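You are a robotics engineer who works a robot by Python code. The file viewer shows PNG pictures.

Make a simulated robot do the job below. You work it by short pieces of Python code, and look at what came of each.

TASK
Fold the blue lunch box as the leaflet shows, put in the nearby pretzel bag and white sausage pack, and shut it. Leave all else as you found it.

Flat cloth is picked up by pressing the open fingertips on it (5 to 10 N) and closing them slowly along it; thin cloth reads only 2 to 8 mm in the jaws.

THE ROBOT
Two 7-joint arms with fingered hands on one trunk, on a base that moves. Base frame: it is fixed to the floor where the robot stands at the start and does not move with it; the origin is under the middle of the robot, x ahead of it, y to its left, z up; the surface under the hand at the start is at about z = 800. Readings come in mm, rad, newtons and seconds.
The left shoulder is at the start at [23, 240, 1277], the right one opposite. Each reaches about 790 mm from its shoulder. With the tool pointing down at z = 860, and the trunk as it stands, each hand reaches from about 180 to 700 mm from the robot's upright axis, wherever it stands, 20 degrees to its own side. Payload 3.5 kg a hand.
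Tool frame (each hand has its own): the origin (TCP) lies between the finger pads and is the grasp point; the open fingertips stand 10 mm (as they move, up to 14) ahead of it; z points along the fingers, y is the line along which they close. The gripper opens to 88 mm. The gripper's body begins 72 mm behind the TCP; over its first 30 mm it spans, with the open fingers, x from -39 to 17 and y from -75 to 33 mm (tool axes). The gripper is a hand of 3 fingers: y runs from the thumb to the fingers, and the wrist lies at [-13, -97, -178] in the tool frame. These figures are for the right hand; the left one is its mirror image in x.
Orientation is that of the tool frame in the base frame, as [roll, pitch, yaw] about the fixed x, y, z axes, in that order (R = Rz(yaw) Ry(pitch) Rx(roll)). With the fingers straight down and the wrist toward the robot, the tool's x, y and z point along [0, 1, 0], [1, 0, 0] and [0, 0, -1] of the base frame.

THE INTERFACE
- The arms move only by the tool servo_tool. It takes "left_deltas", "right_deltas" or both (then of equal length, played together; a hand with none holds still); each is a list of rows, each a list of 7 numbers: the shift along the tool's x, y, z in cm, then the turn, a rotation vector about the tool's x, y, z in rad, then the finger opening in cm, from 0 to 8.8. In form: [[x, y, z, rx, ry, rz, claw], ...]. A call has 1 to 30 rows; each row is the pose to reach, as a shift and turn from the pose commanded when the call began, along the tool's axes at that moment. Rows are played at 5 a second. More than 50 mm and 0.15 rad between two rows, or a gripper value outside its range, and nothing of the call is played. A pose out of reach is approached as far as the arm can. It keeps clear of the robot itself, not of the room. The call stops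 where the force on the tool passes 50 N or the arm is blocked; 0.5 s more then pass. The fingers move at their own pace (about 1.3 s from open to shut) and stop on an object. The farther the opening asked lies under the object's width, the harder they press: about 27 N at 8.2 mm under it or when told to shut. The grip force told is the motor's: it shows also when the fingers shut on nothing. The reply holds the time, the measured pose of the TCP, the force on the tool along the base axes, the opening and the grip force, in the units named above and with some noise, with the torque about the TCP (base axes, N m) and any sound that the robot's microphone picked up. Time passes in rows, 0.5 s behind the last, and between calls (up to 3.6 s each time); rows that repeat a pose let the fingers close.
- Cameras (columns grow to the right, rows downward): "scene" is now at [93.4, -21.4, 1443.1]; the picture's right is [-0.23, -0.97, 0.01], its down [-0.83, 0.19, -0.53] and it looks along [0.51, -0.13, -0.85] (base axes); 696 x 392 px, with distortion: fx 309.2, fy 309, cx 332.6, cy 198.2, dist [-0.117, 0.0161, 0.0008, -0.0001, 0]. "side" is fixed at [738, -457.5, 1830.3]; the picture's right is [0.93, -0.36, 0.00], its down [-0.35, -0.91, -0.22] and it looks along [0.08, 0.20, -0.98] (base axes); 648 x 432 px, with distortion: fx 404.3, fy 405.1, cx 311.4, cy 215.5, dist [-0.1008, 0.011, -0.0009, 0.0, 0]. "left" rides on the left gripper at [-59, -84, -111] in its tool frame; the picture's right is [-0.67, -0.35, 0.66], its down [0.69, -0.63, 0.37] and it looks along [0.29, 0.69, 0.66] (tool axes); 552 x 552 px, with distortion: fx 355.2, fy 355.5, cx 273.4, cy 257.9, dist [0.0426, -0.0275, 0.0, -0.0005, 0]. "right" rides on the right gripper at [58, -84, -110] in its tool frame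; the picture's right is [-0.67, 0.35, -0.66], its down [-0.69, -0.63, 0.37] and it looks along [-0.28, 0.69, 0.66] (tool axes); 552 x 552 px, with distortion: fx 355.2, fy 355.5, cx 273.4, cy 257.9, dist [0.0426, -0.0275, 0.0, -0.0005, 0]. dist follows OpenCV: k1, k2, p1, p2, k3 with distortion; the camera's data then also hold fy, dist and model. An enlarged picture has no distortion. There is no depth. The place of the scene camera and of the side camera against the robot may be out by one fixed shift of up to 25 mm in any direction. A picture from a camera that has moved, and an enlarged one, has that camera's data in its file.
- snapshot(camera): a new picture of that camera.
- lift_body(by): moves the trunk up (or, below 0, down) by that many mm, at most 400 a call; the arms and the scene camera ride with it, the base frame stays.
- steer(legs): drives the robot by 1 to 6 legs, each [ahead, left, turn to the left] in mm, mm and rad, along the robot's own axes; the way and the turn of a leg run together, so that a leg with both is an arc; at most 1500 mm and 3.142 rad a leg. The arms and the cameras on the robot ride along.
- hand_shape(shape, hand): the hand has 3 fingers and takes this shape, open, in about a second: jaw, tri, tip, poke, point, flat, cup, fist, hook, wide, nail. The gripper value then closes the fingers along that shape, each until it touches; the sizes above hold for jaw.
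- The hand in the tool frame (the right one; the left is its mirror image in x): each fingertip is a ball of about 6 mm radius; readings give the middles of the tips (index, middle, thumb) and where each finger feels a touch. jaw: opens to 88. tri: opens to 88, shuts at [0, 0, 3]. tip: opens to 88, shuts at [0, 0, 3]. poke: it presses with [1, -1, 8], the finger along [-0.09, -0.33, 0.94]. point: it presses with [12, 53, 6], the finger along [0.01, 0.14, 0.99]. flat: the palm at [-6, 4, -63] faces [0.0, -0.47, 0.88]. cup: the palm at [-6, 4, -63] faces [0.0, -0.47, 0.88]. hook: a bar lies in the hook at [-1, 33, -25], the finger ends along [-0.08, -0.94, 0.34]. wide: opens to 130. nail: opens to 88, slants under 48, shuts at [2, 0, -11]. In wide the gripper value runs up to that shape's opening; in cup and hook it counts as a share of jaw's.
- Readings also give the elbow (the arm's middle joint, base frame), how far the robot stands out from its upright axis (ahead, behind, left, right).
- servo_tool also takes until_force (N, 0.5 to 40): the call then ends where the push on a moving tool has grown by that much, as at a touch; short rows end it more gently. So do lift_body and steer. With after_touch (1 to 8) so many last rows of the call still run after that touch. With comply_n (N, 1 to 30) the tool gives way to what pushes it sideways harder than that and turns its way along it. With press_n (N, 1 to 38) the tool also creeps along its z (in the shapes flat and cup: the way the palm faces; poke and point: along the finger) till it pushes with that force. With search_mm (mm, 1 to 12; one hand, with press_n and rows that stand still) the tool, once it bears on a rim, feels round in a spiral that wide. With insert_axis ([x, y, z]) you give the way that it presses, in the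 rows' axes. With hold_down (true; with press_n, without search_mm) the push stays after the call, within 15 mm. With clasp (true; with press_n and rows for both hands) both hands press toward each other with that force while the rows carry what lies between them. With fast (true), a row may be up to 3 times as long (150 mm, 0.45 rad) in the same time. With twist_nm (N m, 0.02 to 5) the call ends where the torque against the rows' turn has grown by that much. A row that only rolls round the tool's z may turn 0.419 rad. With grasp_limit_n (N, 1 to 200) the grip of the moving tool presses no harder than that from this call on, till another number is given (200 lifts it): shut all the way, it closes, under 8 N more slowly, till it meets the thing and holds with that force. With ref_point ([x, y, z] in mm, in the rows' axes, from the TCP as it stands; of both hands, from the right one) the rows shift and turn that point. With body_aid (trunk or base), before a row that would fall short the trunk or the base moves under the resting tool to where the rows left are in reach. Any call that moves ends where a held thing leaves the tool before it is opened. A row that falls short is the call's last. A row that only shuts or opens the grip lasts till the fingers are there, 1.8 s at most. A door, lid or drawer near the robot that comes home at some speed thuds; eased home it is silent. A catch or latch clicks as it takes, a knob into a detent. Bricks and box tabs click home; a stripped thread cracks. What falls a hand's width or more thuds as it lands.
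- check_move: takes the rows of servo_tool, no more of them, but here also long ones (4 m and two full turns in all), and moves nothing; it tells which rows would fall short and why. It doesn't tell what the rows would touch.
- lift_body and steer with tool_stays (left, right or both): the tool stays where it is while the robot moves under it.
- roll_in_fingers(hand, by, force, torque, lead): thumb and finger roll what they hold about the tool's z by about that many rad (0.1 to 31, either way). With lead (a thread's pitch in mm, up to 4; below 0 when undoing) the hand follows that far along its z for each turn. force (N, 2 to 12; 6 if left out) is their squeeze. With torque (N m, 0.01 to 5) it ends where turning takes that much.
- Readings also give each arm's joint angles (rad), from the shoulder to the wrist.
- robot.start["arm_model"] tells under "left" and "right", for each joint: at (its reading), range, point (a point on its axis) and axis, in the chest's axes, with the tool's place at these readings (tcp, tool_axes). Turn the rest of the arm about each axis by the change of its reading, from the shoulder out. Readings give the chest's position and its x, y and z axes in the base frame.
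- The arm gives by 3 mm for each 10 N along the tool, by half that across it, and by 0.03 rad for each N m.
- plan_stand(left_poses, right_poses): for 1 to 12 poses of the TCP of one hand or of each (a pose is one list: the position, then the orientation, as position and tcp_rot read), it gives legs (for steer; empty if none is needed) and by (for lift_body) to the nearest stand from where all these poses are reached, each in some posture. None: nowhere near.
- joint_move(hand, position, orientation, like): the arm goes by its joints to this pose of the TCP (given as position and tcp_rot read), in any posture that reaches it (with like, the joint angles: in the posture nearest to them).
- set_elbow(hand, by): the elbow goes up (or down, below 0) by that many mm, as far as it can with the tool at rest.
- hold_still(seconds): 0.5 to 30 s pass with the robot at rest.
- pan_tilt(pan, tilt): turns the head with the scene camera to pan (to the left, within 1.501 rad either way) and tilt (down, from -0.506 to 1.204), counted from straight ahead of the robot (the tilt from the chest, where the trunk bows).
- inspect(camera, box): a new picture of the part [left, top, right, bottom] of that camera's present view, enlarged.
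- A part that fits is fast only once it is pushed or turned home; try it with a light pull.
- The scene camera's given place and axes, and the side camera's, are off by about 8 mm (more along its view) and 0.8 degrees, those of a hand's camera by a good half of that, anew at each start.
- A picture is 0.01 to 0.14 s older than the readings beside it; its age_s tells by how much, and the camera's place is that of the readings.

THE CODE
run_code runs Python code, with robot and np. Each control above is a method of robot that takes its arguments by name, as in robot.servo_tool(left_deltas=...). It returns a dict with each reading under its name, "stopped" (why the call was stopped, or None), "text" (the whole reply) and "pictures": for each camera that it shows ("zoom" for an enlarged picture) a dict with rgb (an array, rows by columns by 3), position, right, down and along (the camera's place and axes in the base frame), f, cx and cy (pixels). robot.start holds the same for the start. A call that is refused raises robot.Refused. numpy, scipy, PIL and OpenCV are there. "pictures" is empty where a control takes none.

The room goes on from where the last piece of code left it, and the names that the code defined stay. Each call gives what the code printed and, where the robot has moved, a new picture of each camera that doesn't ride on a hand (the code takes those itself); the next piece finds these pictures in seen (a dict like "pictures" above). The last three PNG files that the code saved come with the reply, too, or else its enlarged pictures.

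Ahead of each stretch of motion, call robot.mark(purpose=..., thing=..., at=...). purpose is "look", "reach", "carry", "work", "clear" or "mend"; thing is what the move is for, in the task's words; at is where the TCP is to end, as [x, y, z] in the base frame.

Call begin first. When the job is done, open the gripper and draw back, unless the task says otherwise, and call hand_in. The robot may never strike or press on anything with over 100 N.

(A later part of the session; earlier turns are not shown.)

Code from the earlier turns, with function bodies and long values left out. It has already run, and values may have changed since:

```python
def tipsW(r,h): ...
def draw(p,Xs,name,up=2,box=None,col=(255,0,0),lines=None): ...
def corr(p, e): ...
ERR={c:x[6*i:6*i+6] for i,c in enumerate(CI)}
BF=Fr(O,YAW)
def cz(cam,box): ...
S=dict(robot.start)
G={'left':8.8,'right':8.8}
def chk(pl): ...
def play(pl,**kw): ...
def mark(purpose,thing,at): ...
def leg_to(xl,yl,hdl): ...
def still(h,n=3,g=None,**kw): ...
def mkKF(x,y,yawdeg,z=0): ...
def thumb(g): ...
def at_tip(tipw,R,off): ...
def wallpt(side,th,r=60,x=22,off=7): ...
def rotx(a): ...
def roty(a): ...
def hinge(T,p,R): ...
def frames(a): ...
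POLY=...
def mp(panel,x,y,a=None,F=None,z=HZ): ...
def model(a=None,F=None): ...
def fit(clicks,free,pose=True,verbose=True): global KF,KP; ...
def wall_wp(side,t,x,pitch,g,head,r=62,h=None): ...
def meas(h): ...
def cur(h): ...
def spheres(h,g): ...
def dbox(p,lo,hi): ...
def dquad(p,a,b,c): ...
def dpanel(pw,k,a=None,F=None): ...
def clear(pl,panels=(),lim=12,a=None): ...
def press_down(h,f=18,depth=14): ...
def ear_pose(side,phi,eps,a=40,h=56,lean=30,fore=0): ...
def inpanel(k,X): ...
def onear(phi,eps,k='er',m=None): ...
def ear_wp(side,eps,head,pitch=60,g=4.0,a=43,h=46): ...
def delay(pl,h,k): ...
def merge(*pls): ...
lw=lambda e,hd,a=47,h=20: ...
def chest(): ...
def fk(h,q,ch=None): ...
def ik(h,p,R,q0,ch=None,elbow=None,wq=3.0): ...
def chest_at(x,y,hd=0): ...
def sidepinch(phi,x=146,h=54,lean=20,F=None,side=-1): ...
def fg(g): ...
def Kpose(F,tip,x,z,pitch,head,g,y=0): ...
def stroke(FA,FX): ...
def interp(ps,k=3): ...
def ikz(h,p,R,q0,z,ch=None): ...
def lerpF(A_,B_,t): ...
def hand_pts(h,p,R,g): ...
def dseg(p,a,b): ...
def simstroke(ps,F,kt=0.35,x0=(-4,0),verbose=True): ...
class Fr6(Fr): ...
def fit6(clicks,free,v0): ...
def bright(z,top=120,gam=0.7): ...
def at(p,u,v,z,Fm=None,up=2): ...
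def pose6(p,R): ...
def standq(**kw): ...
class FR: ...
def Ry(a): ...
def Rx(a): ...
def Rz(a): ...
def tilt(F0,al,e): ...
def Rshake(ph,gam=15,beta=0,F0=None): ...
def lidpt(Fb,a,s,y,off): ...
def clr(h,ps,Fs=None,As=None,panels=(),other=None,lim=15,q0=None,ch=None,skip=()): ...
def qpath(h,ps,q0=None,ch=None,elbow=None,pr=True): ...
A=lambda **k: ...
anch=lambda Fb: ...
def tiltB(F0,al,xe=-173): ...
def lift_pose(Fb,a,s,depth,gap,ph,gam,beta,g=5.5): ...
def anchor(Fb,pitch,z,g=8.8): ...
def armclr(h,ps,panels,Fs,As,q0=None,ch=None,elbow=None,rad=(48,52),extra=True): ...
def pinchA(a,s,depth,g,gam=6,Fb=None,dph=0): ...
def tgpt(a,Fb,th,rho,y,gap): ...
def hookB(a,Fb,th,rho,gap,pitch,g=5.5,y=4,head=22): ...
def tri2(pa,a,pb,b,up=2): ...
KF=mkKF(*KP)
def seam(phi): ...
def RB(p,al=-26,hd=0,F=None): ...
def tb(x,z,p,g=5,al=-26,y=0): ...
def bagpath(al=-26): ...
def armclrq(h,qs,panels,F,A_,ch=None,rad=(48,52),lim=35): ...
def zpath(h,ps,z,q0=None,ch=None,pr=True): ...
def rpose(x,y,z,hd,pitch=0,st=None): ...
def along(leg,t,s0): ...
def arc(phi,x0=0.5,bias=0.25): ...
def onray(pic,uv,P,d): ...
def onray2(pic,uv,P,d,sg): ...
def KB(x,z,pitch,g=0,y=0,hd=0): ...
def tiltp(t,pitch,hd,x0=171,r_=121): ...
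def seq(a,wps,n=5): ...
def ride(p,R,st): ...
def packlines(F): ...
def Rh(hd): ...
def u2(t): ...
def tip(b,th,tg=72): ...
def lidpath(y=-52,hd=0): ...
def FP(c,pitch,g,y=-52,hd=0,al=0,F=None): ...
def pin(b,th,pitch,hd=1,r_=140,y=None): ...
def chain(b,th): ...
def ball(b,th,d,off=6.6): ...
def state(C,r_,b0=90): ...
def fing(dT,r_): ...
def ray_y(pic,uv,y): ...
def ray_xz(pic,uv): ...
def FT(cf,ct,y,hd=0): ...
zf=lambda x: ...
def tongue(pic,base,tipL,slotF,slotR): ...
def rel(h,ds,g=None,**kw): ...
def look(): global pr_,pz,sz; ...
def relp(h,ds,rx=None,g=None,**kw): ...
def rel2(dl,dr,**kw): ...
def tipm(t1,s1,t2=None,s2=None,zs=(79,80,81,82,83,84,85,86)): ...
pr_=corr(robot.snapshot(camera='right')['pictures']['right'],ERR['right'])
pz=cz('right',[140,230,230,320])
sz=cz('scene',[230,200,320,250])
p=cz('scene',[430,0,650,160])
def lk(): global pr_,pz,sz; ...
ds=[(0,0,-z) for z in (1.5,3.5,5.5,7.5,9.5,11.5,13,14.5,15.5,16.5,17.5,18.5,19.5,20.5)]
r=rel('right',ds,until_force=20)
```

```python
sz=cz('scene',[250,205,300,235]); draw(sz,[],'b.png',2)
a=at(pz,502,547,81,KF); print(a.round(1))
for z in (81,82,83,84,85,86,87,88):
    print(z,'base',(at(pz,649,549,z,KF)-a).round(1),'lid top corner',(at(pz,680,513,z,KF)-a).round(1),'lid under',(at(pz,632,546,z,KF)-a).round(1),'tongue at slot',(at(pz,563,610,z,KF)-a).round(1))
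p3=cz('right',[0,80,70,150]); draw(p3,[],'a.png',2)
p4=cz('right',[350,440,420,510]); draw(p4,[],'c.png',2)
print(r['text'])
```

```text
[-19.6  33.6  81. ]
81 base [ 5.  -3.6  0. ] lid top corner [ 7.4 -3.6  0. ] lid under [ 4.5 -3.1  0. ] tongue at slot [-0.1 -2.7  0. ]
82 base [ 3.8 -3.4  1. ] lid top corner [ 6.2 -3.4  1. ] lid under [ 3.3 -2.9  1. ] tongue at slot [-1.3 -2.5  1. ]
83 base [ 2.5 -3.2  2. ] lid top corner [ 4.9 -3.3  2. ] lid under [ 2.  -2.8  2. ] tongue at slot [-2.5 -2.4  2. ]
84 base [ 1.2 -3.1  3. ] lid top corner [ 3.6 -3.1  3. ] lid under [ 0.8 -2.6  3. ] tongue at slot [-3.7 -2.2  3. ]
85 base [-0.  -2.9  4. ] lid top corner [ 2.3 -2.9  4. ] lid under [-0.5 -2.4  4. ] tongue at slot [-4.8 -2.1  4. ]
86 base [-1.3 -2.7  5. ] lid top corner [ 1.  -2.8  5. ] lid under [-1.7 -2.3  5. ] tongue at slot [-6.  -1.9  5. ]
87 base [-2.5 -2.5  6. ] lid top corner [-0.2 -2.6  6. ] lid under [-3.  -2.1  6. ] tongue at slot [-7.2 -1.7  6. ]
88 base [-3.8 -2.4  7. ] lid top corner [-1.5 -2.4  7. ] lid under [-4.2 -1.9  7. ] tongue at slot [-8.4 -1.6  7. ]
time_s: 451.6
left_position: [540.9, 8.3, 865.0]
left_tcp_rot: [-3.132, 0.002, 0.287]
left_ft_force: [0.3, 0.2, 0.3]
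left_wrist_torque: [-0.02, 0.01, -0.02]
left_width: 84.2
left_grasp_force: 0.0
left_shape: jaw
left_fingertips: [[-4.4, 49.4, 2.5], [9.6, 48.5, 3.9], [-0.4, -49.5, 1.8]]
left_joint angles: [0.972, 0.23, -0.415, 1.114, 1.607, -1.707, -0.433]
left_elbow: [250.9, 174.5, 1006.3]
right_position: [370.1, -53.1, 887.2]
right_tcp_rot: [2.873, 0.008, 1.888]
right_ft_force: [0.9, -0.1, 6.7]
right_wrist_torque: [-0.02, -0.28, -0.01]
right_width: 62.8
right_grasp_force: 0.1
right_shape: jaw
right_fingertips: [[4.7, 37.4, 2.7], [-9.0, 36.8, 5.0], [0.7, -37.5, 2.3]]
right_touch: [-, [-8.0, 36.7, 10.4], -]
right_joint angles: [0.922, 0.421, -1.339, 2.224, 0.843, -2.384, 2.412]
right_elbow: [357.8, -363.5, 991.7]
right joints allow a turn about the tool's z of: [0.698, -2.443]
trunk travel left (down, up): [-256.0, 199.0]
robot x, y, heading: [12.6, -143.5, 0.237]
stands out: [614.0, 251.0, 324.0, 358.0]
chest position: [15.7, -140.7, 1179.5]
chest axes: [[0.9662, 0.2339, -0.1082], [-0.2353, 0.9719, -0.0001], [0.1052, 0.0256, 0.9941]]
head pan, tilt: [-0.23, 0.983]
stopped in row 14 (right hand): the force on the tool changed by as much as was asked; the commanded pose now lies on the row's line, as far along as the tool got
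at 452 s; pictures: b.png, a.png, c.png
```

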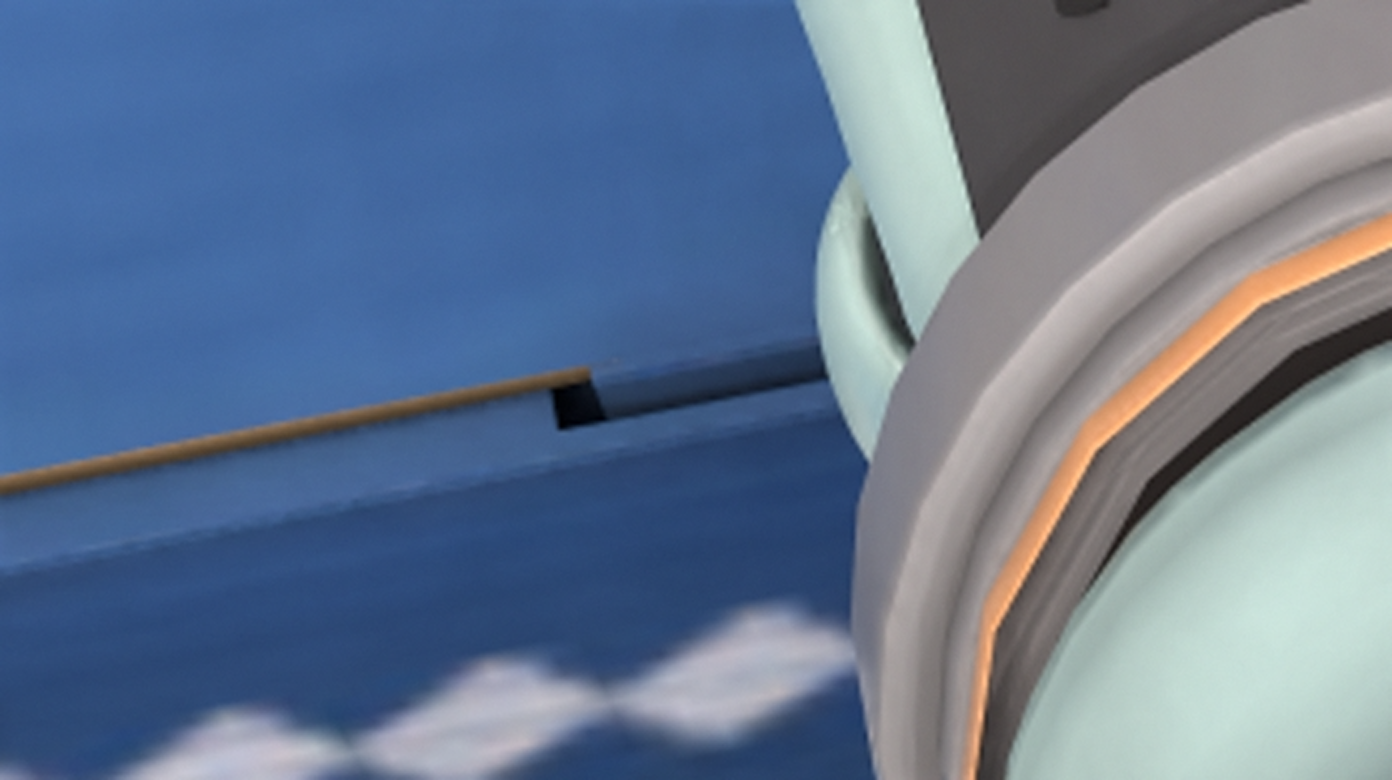

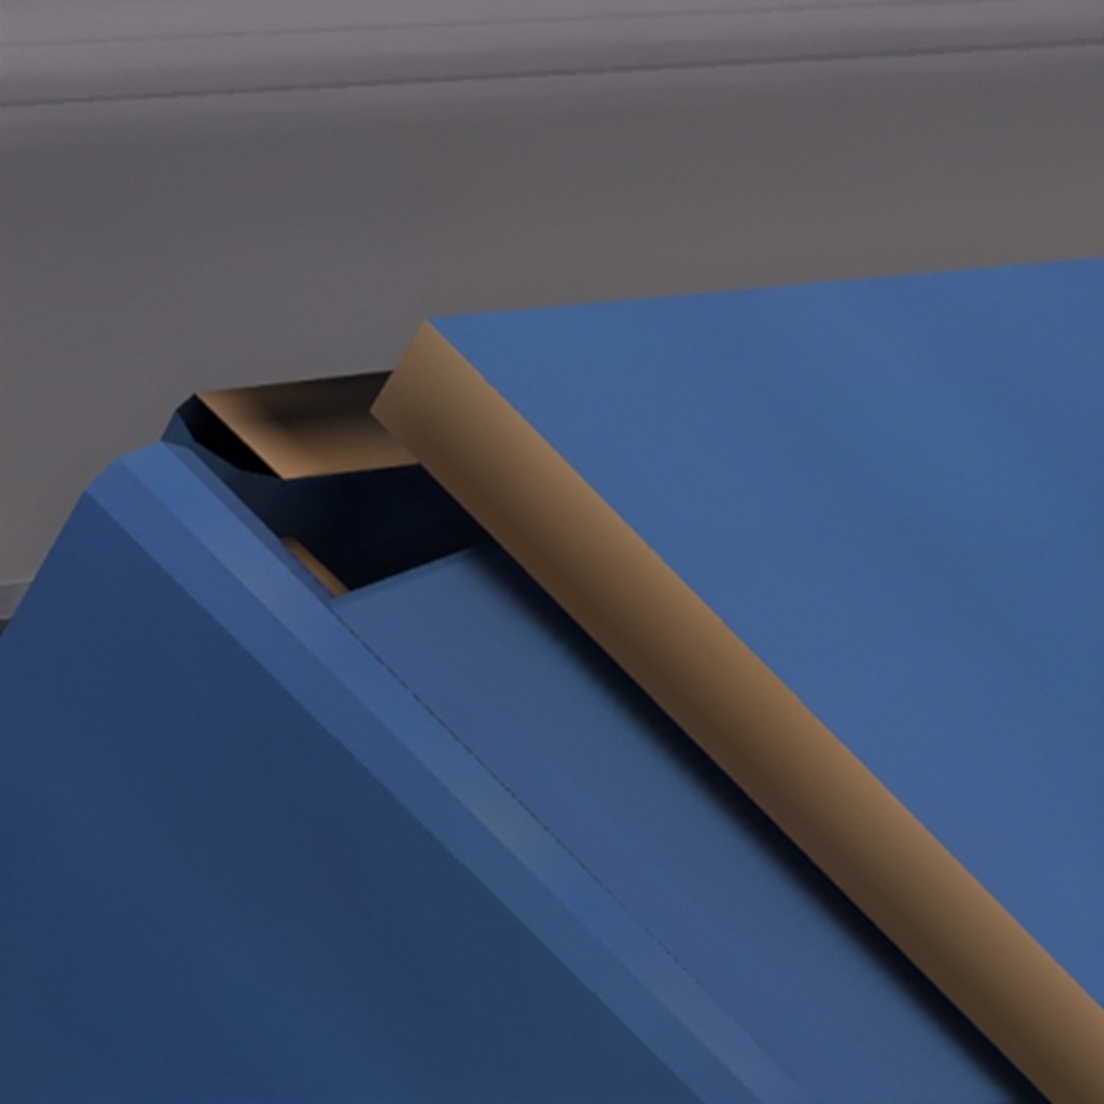

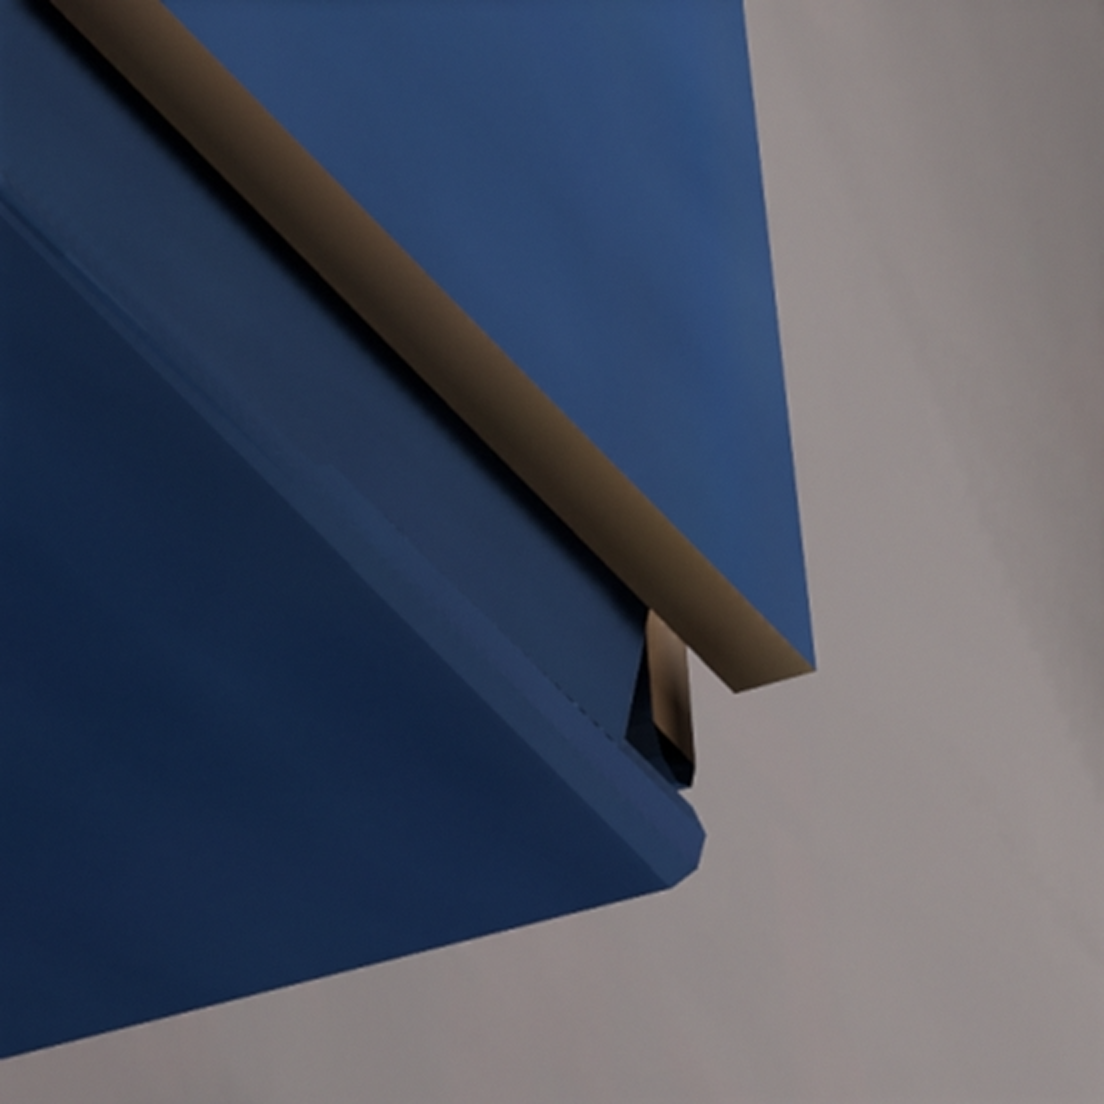

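```python
mark('work','lid of the blue lunch box',cur('right')[0]+KF.R@np.array([0,0,-3]))
r=rel('right',[(0,0,-1.5),(0,0,-3),(0,0,-4.5),(0,0,-5.5),(0,0,-5.5),(0,0,-5.5),(0,0,-5.5),(0,0,-5.5)])
print(r.get('stopped'),[l for l in r['text'].split('\n') if 'heard' in l or 'touch' in l]); lk()
```

```text
None ['right_touch: [-, [-7.5, 37.9, 9.5], -]']
R [[35.7, 1.7, 90.2], [36.0, -11.9, 90.2], [-35.8, -8.1, 69.9]] F [-1.19  0.19 15.1 ] mean F R [-1.06  0.64 14.17]
at 453 s; pictures: scene, side, c.png, a.png, b.png
```

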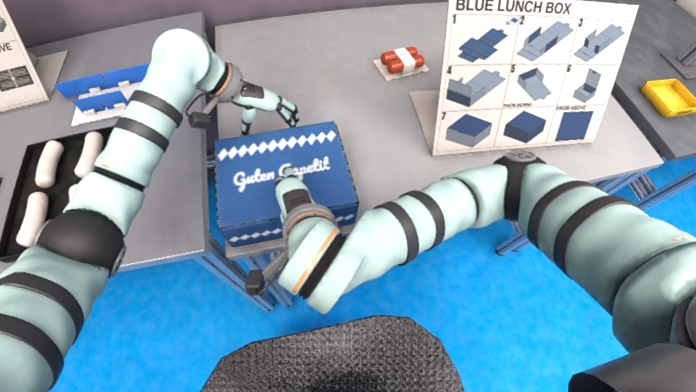

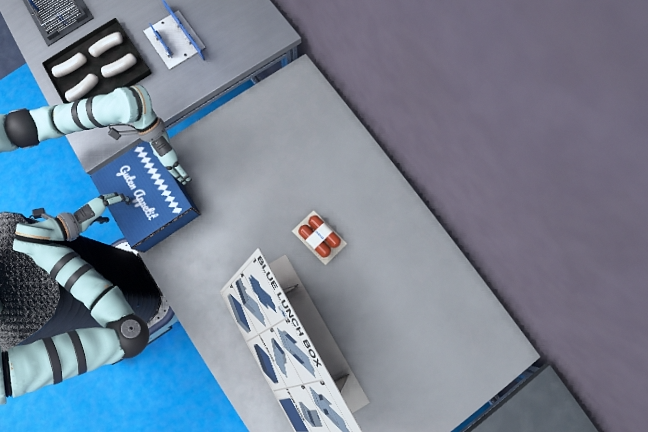

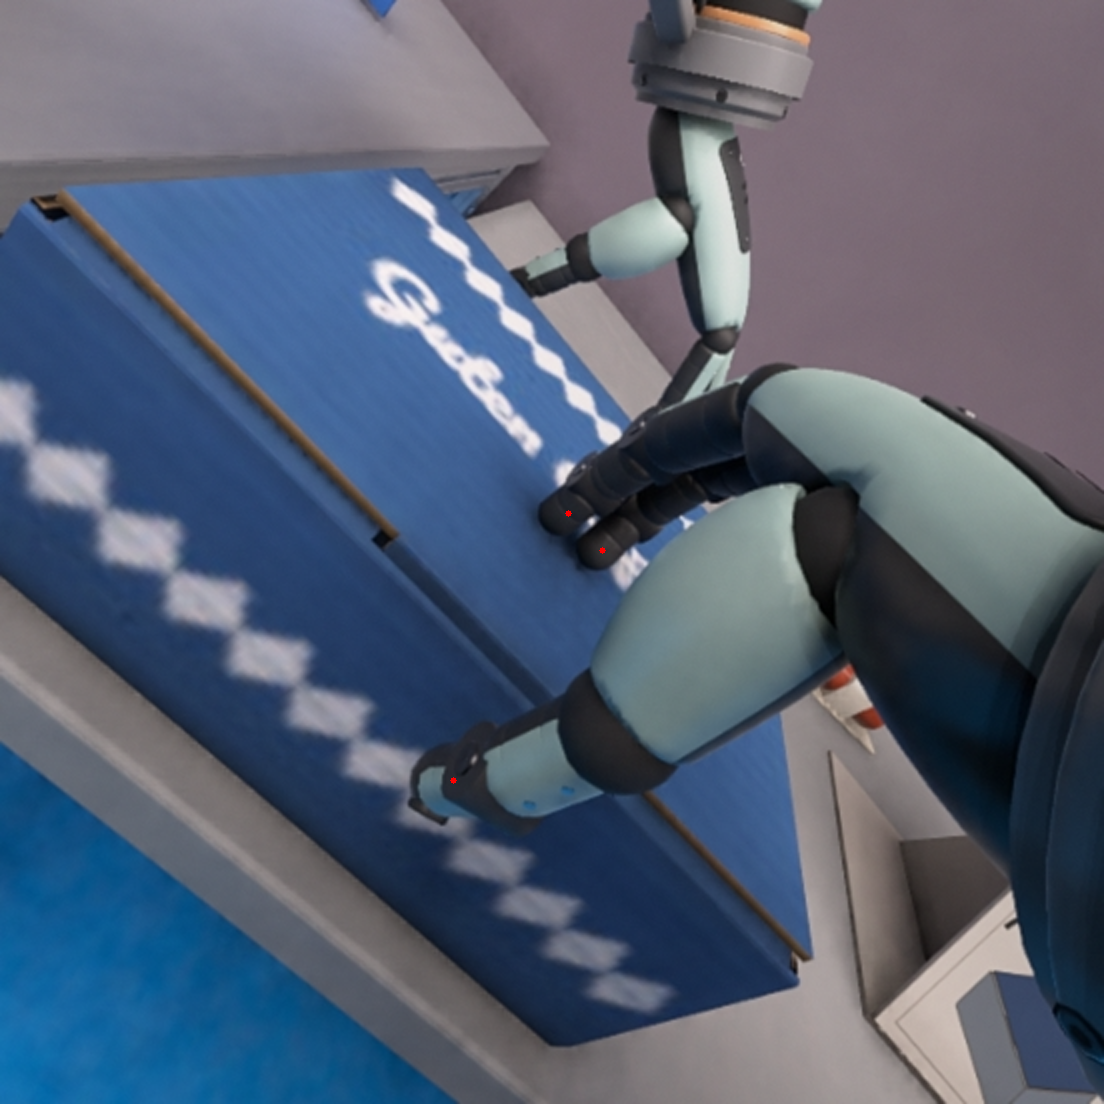

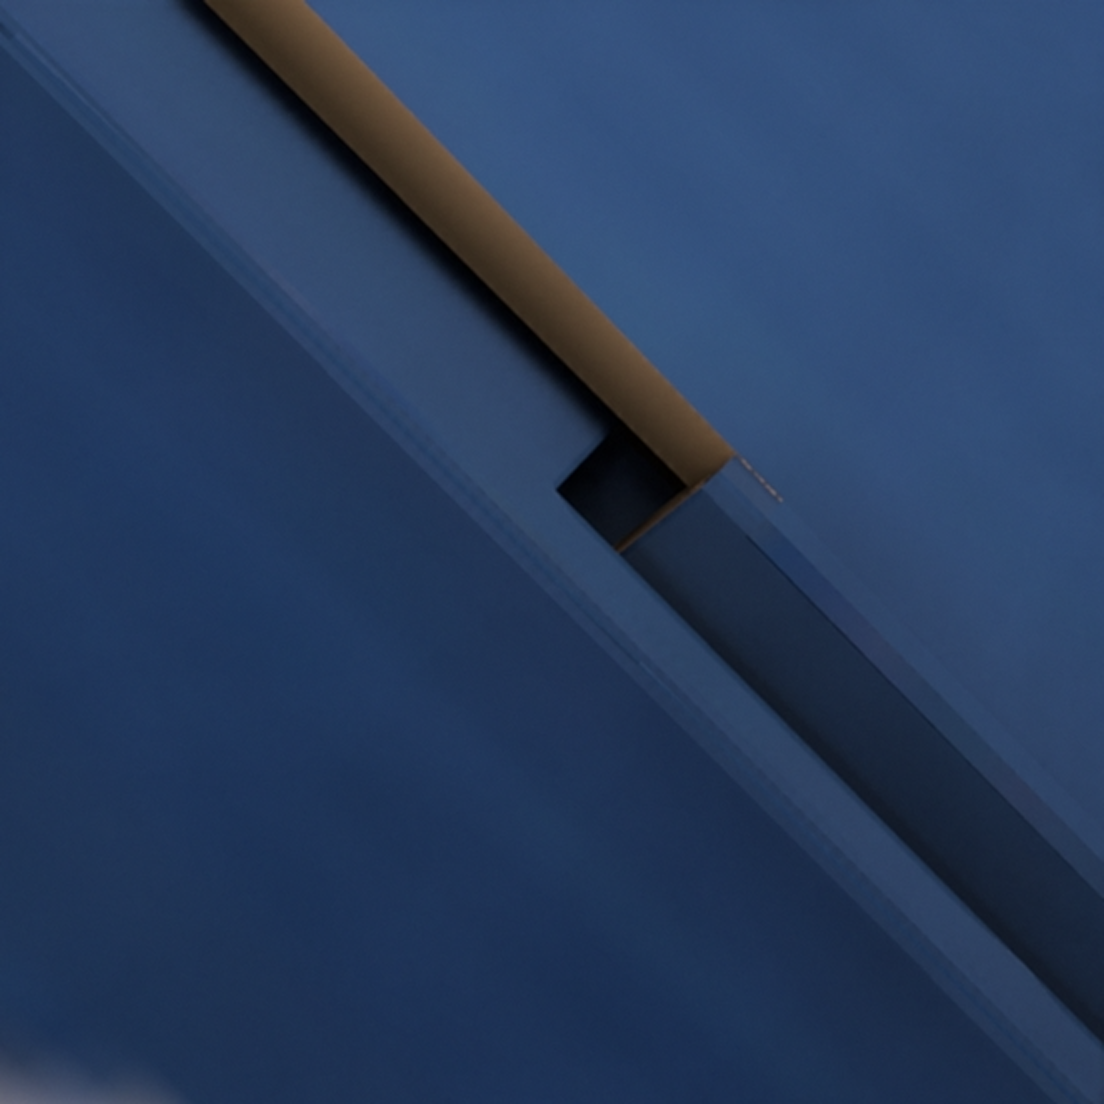

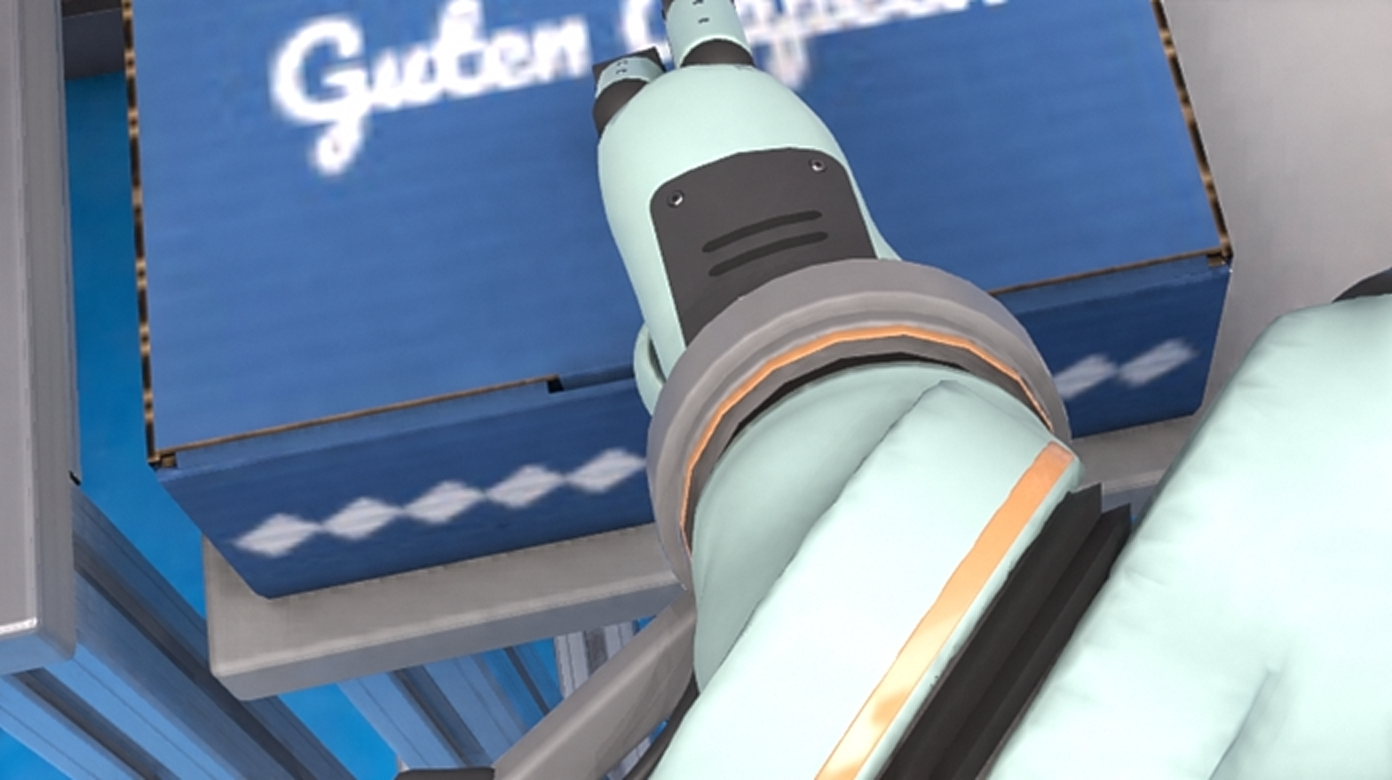

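```python
sz=cz('scene',[250,205,300,235]); draw(sz,[],'b.png',2)
p3=cz('right',[0,75,70,145]); draw(p3,[],'a.png',2)
s3=cz('scene',[205,205,255,235]); draw(s3,[],'c.png',2)
```

```text
at 453 s; pictures: b.png, a.png, c.png
```

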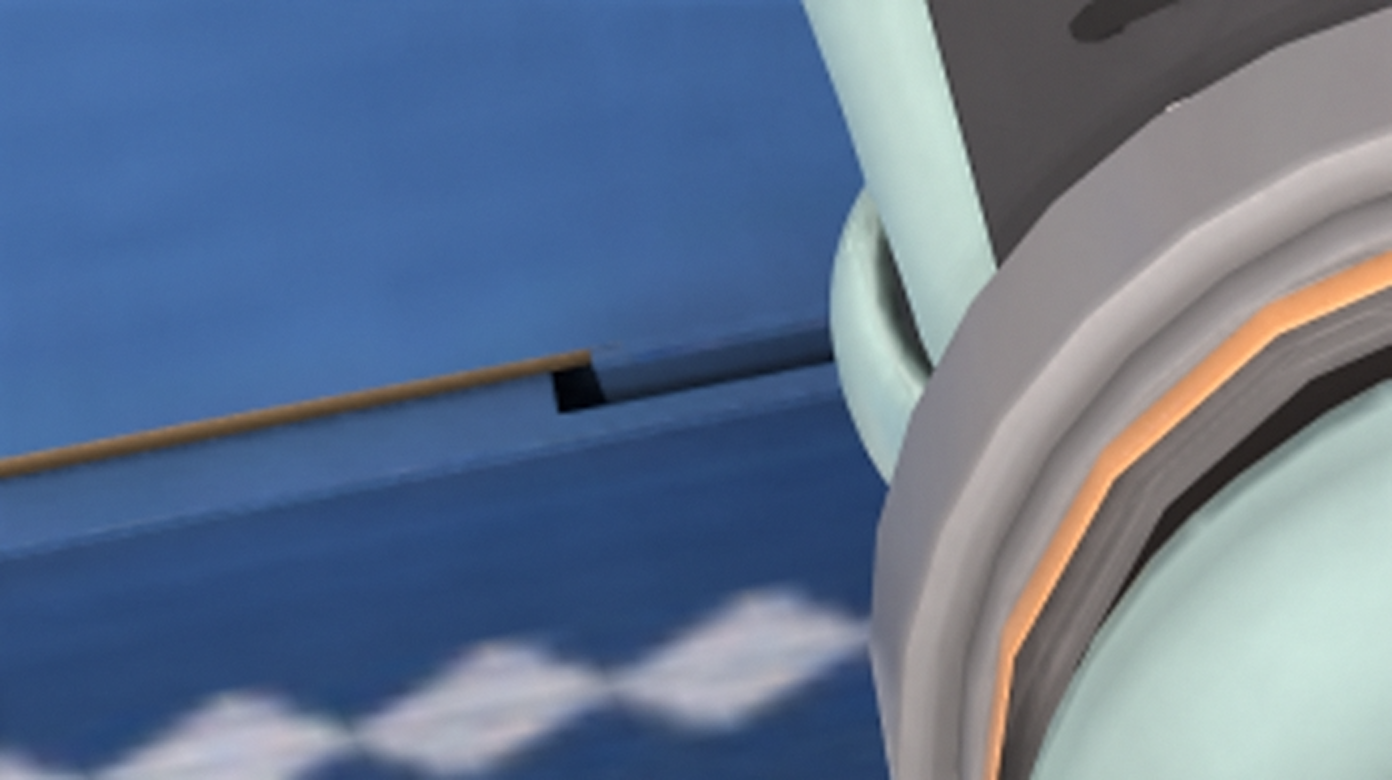

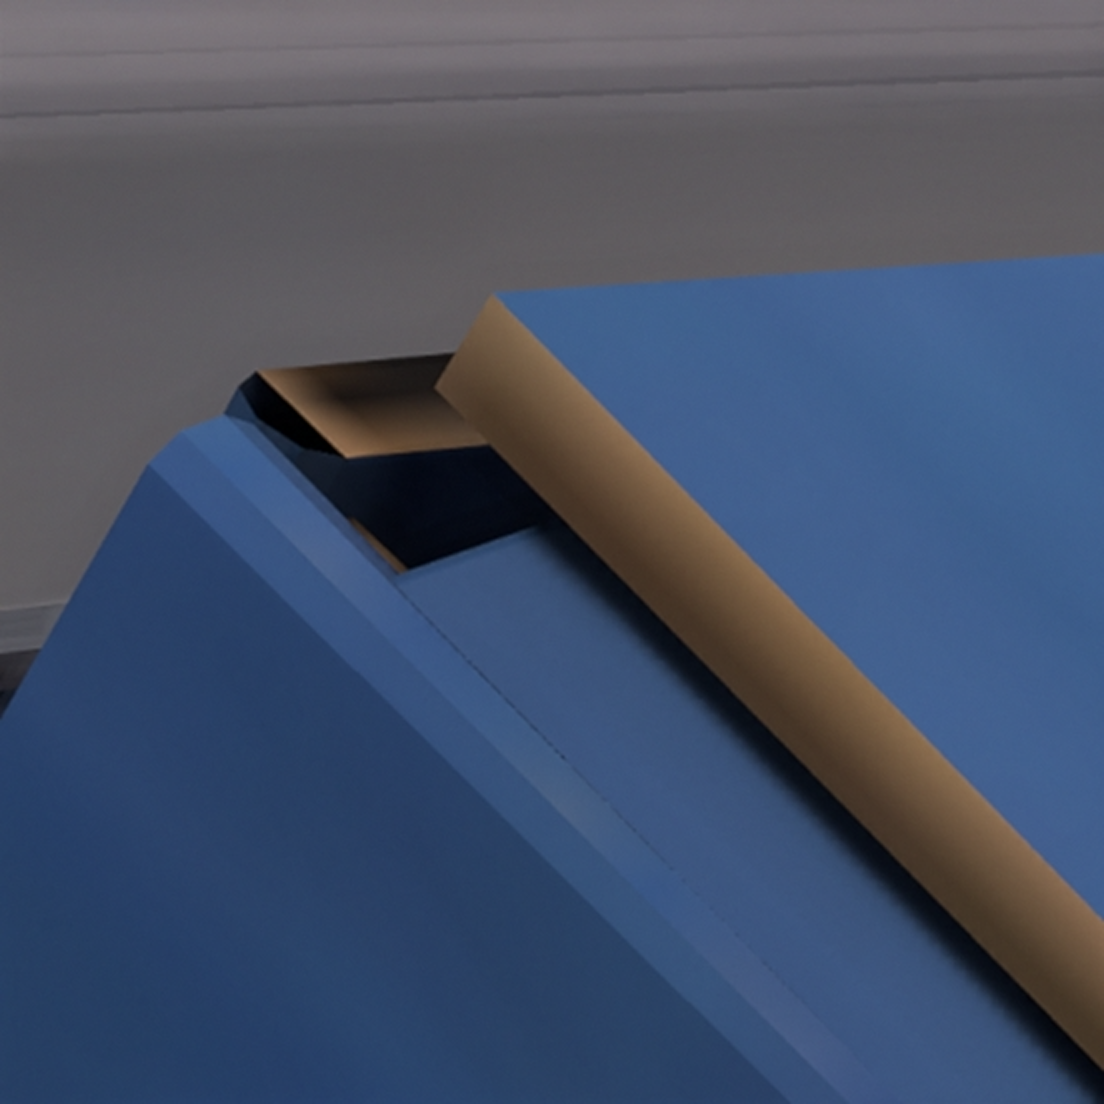

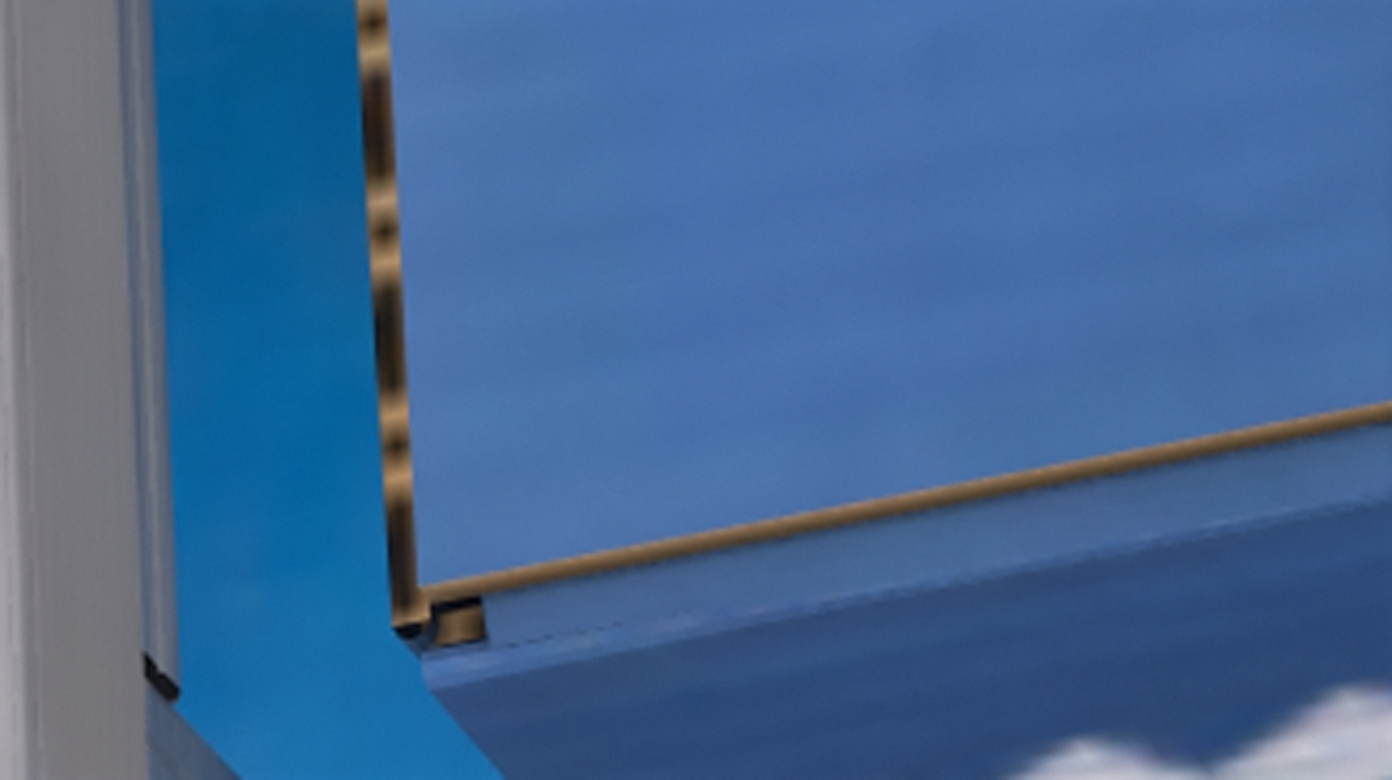

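```python
a=at(pz,557,490,81,KF); b=at(sz,559,413,81,KF)
for z in (81,82,83,84,85,86):
    print(z,'lid under',(at(pz,689,488,z,KF)-a).round(1),(at(sz,592,365,z,KF)-b).round(1),'lid top',(at(pz,736,455,z,KF)-a).round(1),(at(sz,590,350,z,KF)-b).round(1))
for h in('left','right'):
    p,R=cur(h); print(h,BF.l(p).round(1),(BF.R.T@R).round(2).tolist(),G[h])
```

```text
81 lid under [ 4.8 -3.1  0. ] [ 2.9 -2.5  0. ] lid top [ 7.8 -3.6  0. ] [ 4.  -2.5  0. ]
82 lid under [ 3.5 -3.   1. ] [ 2.5 -2.6  1. ] lid top [ 6.5 -3.5  1. ] [ 3.5 -2.6  1. ]
83 lid under [ 2.2 -2.8  2. ] [ 2.  -2.7  2. ] lid top [ 5.1 -3.3  2. ] [ 3.1 -2.7  2. ]
84 lid under [ 0.9 -2.6  3. ] [ 1.5 -2.8  3. ] lid top [ 3.8 -3.1  3. ] [ 2.6 -2.8  3. ]
85 lid under [-0.4 -2.5  4. ] [ 1.1 -2.9  4. ] lid top [ 2.4 -2.9  4. ] [ 2.1 -2.9  4. ]
86 lid under [-1.8 -2.3  5. ] [ 0.6 -3.   5. ] lid top [ 1.1 -2.8  5. ] [ 1.7 -3.   5. ]
left [36.8 90.7 64.2] [[1.0, 0.05, -0.0], [0.05, -1.0, 0.01], [-0.0, -0.01, -1.0]] 8.6
right [-142.7   72.3   78.1] [[-0.08, 0.96, 0.28], [1.0, 0.07, 0.01], [-0.01, 0.28, -0.96]] 6.23
at 453 s; pictures: none, as the robot has not moved
```

```python
p4=cz('right',[370,455,420,505]); draw(p4,[],'a.png',2)
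def line(p,u0,u1,z0=81):
    a=at(p,*u0,z0,KF); print('from',a.round(1))
    for dz in(-1,0,0.5,1,1.5,2): print('  dz',dz,(at(p,*u1,z0+dz,KF)-a).round(2))
line(p3,(400,575),(540,525)); line(p3,(345,458),(490,445),78.8); line(p3,(495,293),(1100,254),85.5)
```

```text
from [-18.2 107.   81. ]
  dz -1 [ 5.83  1.5  -1.  ]
  dz 0 [4.53 0.78 0.  ]
  dz 0.5 [3.88 0.41 0.5 ]
  dz 1 [3.23 0.05 1.  ]
  dz 1.5 [ 2.58 -0.31  1.5 ]
  dz 2 [ 1.93 -0.67  2.  ]
from [-14.  111.5  78.8]
  dz -1 [ 5.23  0.71 -1.  ]
  dz 0 [ 3.92 -0.03  0.  ]
  dz 0.5 [ 3.26 -0.41  0.5 ]
  dz 1 [ 2.61 -0.78  1.  ]
  dz 1.5 [ 1.95 -1.15  1.5 ]
  dz 2 [ 1.3  -1.53  2.  ]
from [-15.1 110.   85.5]
  dz -1 [19.62  0.7  -1.  ]
  dz 0 [18.05 -0.08  0.  ]
  dz 0.5 [17.26 -0.48  0.5 ]
  dz 1 [16.47 -0.87  1.  ]
  dz 1.5 [15.69 -1.27  1.5 ]
  dz 2 [14.9  -1.66  2.  ]
at 453 s; pictures: a.png
```

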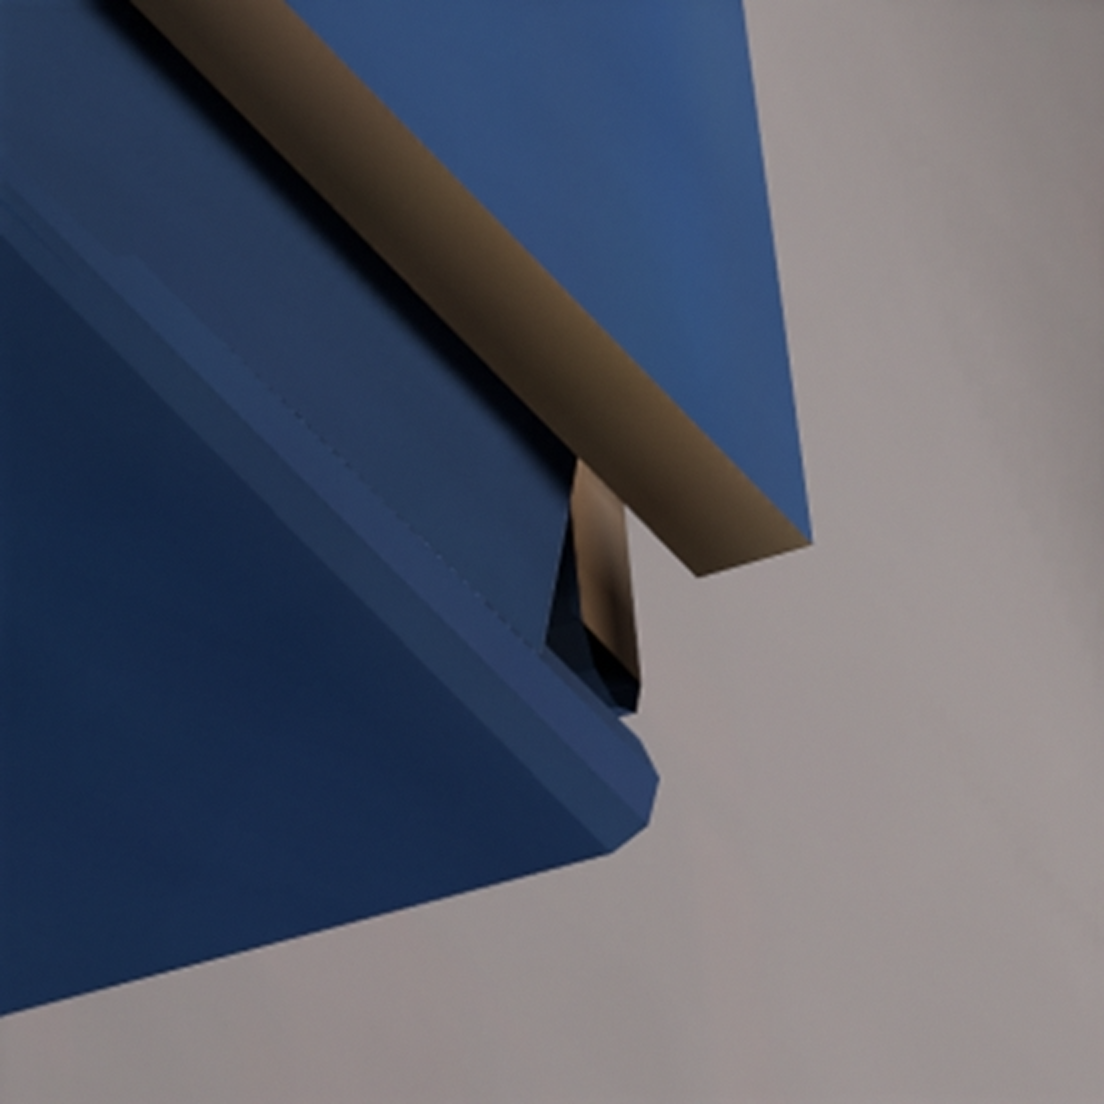

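```python
line(p4,(546,645),(576,460))
ds=[(0,0,4),(-1,0,9),(-9,1.5,13),(-21,4,14),(-33,6.5,13),(-40,8,11),(-41,8,9),(-41,8,7),(-41,8,5.5),(-41,8,4),(-41,8,2.5)]
p,R=cur('right')
print(robot.check_move(right_deltas=[list((KF.R@np.array(d,float))@R/10)+[0,0,0,G['right']] for d in ds+[(-41,8,-12)]])['text'])
print(KF.l(p+R@np.array([-9,37,3.6])).round(1))
```

```text
from [ -18.2 -101.9   81. ]
  dz -1 [ 6.38 -3.6  -1.  ]
  dz 0 [ 5.07 -1.88  0.  ]
  dz 0.5 [ 4.42 -1.02  0.5 ]
  dz 1 [ 3.76 -0.15  1.  ]
  dz 1.5 [3.11 0.71 1.5 ]
  dz 2 [2.46 1.57 2.  ]
every row is in reach
right fingertips at the last pose, as now bent (base frame): [[361.0, -38.0, 874.0], [365.0, -52.0, 874.0], [293.0, -66.0, 855.0]]
[ 37.4 -11.9  84.9]
at 453 s; pictures: scene, side
```

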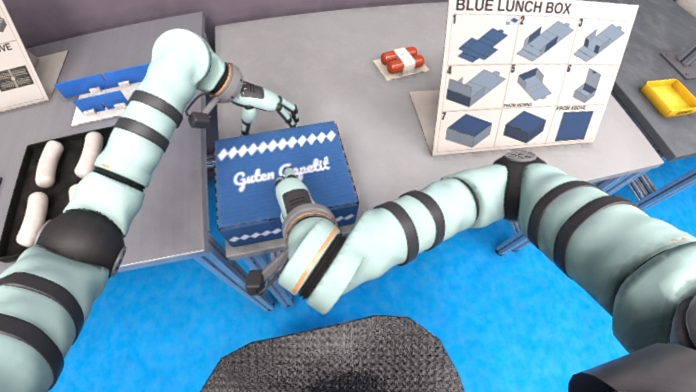

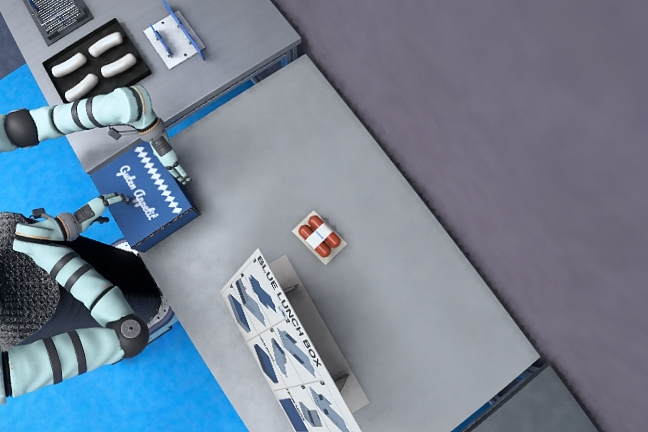

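```python
mark('reach','lid of the blue lunch box',cur('right')[0]+KF.R@np.array([-41,8,8.5]))
r=rel('right',[(0,0,4),(-1,0,9),(-9,1.5,13),(-21,4,14),(-33,6.5,13),(-40,8,10.5),(-41,8,8.5)])
print(r.get('stopped'),[l for l in r['text'].split('\n') if 'heard' in l or 'touch' in l])
pr_=corr(robot.snapshot(camera='right')['pictures']['right'],ERR['right']); draw(pr_,list(tipsW(S,'right')),'c.png',2)
pz=cz('right',[215,175,305,265]); draw(pz,[],'a.png',2)
sz=cz('scene',[200,170,380,270]); draw(sz,[],'b.png',2)
print(KF.l(tipsW(S,'right')).round(1).tolist(),S['right_ft_force'])
```

```text
None []
[[-5.4, 8.1, 95.2], [-3.6, -5.2, 94.2], [-77.5, -1.6, 76.7]] [0.7, -0.2, 0.5]
at 455 s; pictures: scene, side, c.png, a.png, b.png
```

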